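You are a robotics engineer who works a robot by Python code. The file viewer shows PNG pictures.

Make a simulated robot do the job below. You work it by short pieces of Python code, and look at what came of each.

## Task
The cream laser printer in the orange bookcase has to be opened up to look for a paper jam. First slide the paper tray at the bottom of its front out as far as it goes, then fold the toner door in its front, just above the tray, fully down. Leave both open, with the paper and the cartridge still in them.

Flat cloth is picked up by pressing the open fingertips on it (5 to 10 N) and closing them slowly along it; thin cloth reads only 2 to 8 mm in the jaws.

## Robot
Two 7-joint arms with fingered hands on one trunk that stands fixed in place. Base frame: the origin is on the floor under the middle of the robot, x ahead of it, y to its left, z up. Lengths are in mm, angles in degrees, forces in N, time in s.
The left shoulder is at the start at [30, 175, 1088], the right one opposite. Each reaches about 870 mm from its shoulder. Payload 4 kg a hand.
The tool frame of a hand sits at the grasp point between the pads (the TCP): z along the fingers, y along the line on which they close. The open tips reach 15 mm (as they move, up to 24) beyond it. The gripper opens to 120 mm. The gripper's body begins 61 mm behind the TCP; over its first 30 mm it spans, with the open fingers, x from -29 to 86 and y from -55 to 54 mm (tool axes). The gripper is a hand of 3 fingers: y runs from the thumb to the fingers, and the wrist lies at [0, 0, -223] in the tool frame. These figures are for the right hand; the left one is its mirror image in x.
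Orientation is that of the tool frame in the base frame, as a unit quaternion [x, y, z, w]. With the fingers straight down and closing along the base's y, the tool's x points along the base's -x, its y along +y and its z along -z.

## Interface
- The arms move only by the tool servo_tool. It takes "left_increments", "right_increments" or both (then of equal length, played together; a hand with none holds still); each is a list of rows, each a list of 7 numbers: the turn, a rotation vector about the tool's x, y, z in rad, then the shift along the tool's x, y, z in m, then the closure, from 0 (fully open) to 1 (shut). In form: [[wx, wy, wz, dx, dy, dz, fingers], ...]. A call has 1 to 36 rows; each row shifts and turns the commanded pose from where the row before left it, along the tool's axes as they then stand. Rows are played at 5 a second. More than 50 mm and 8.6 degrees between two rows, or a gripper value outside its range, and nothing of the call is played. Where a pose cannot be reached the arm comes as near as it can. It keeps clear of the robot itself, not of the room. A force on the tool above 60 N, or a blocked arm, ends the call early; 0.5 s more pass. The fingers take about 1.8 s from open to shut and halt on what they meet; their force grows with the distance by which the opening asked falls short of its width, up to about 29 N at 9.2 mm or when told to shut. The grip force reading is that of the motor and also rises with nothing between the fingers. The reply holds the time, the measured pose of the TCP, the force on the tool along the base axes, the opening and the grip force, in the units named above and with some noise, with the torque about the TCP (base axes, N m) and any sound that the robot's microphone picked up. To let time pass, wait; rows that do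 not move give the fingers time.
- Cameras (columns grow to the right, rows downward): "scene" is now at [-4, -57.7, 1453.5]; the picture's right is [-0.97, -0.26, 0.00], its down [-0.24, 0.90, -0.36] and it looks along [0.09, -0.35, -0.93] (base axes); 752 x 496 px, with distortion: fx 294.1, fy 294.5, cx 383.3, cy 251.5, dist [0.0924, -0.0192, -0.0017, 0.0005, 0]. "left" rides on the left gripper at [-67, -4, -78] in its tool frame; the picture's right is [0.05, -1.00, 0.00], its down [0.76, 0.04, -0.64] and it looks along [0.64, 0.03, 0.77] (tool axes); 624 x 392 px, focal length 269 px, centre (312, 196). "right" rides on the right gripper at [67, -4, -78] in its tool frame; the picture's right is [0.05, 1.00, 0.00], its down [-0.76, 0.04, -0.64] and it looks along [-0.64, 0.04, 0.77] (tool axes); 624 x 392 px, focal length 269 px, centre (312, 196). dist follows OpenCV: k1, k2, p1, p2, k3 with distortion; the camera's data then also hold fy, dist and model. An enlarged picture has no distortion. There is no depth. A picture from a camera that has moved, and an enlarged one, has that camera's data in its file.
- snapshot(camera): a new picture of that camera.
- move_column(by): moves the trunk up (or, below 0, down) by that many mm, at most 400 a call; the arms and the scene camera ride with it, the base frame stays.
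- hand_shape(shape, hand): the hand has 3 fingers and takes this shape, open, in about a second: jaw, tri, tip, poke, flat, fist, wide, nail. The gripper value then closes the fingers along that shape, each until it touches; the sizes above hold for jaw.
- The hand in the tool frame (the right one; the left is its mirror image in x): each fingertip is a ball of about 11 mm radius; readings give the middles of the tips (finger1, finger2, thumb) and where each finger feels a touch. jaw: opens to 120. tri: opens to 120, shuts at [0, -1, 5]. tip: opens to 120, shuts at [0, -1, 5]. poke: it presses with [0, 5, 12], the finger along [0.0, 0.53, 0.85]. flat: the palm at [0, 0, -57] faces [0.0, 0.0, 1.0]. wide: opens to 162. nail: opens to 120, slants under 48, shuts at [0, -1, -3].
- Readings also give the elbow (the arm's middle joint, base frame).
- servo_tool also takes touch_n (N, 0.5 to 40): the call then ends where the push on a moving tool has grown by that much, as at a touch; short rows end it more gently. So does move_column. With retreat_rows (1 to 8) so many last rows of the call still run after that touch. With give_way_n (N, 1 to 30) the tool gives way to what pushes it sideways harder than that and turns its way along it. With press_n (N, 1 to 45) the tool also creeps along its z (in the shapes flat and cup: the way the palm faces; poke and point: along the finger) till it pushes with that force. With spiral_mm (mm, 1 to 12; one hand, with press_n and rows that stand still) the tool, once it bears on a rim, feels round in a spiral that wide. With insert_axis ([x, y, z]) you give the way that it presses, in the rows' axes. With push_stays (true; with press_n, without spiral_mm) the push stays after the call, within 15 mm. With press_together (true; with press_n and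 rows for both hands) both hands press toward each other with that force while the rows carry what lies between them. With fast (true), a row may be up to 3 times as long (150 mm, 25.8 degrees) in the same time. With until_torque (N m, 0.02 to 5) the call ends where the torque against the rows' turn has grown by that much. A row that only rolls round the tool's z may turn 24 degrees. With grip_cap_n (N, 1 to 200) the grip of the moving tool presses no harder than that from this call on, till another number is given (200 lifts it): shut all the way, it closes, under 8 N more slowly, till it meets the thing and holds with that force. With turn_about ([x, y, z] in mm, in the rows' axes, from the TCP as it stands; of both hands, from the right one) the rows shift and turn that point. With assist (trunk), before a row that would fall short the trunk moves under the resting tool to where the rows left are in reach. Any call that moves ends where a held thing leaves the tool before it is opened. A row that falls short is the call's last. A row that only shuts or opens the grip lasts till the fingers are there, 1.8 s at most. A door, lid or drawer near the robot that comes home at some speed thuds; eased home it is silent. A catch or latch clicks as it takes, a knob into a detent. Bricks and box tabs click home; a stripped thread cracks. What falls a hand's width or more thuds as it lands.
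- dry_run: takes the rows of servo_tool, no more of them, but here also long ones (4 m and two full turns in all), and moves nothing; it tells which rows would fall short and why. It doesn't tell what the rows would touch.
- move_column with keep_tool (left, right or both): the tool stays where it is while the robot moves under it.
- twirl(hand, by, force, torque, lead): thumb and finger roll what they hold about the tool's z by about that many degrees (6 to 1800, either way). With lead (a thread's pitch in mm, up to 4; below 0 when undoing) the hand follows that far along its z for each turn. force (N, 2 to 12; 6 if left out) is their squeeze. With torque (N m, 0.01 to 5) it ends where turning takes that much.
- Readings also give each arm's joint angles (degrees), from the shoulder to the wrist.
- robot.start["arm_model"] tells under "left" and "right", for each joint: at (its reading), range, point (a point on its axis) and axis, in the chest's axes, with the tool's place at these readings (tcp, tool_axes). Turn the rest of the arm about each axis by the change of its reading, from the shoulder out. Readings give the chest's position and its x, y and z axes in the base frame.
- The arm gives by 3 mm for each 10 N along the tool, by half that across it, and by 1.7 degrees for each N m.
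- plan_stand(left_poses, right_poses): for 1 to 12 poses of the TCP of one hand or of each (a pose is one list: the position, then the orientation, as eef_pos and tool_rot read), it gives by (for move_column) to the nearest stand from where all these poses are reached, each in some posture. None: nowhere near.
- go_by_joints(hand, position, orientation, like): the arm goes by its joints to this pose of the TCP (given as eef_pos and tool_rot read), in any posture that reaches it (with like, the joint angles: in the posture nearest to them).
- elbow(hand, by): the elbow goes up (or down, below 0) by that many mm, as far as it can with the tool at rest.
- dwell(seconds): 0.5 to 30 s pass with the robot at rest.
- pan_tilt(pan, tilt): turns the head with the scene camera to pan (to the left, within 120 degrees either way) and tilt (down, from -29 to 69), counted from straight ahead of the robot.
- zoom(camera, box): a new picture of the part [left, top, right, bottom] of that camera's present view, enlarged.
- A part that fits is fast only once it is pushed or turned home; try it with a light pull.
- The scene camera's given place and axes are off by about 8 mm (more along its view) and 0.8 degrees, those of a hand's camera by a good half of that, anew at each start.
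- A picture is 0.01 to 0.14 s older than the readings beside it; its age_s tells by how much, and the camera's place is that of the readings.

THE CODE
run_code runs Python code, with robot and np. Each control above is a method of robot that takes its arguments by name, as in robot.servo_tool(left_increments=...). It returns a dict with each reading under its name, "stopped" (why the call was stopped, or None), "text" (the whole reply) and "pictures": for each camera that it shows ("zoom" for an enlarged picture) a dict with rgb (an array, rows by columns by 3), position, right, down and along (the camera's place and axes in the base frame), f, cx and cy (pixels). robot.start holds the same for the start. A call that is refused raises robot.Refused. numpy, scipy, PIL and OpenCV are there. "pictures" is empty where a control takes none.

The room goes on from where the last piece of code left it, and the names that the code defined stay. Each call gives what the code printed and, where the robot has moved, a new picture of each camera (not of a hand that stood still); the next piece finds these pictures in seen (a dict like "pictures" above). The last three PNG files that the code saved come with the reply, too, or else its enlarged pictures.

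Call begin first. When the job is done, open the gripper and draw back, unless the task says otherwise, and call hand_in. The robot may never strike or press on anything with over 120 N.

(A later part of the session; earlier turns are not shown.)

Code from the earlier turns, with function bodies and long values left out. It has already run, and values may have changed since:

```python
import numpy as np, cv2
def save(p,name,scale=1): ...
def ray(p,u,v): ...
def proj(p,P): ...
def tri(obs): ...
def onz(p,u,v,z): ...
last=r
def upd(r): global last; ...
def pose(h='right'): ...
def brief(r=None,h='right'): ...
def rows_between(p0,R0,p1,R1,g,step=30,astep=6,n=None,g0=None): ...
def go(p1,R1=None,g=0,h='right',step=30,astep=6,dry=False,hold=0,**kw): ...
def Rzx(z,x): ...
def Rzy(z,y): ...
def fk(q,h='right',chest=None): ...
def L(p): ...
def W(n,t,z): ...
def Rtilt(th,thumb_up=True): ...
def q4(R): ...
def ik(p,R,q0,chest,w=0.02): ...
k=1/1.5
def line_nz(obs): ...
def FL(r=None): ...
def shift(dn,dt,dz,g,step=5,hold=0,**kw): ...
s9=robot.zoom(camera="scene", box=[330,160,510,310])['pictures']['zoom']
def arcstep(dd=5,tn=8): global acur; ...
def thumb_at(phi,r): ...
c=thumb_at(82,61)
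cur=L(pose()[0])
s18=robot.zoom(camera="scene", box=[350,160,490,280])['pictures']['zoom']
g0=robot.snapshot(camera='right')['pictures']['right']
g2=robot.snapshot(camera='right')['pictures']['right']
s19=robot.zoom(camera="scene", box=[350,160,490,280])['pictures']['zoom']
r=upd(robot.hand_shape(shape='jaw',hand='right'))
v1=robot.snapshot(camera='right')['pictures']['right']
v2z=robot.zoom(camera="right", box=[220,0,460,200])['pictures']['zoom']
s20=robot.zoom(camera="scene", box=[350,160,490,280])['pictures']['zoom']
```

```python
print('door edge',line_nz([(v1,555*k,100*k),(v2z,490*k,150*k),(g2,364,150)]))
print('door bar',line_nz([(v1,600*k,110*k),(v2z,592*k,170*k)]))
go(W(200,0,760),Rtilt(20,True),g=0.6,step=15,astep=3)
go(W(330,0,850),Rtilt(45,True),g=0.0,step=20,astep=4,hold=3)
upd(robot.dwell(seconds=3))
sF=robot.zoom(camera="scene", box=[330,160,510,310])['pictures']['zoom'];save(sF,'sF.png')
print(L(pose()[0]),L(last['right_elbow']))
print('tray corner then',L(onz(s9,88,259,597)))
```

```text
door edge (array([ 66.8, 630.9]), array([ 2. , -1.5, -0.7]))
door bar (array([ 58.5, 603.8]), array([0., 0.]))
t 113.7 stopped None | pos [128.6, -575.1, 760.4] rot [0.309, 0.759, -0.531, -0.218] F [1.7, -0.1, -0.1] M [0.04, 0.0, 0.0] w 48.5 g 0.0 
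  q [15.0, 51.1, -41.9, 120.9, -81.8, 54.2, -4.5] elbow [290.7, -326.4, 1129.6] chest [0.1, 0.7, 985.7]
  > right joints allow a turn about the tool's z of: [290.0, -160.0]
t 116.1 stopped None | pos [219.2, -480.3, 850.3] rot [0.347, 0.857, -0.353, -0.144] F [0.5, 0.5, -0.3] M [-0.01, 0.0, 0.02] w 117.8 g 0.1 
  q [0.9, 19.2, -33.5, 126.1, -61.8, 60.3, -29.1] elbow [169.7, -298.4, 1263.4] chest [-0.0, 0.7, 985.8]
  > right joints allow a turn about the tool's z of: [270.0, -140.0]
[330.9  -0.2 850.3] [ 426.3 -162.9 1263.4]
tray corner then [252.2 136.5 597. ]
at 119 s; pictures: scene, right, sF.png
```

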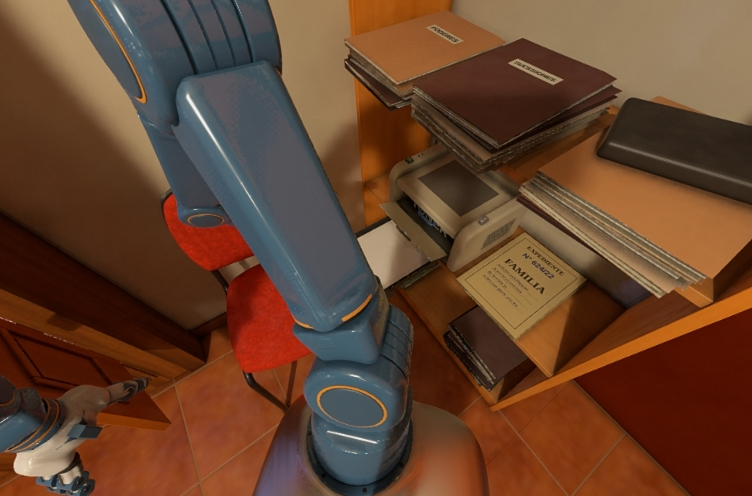

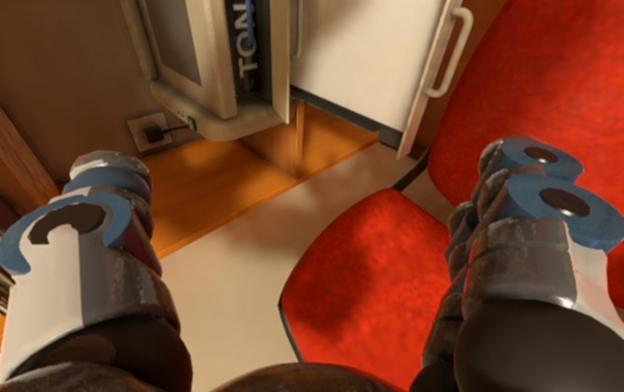

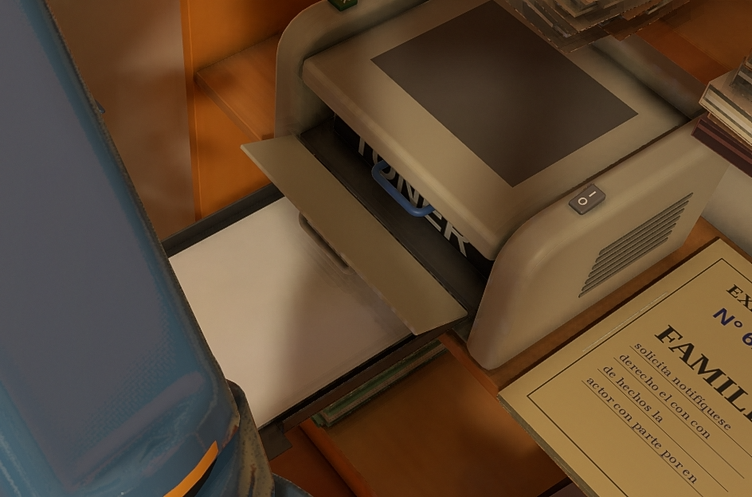

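```python
hF=seen['right']
print('tray bar now',L(onz(hF,457,50,570.5)),' (left at about 269)')
print('tray corner',L(onz(hF,396,158,586)))
print('door corner then',L(onz(s19,425,418,640)),'now',L(onz(sF,415,335,640)))
brief()
```

```text
tray bar now [269.4 -11.  570.5]  (left at about 269)
tray corner [245.6 129.2 586. ]
door corner then [  70.5 -138.3  640. ] now [  71.9 -138.4  640. ]
t 119.1 stopped None | pos [219.0, -480.4, 850.3] rot [0.347, 0.857, -0.353, -0.144] F [-0.1, 0.4, -0.5] M [0.0, -0.01, 0.01] w 117.8 g 0.0 
  q [0.9, 19.2, -33.5, 126.1, -61.8, 60.3, -29.1] elbow [169.7, -298.4, 1263.4] chest [-0.1, 0.7, 985.8]
at 119 s; pictures: none, as the robot has not moved
```

Request:
hand_in()

```text
Handed in.
```

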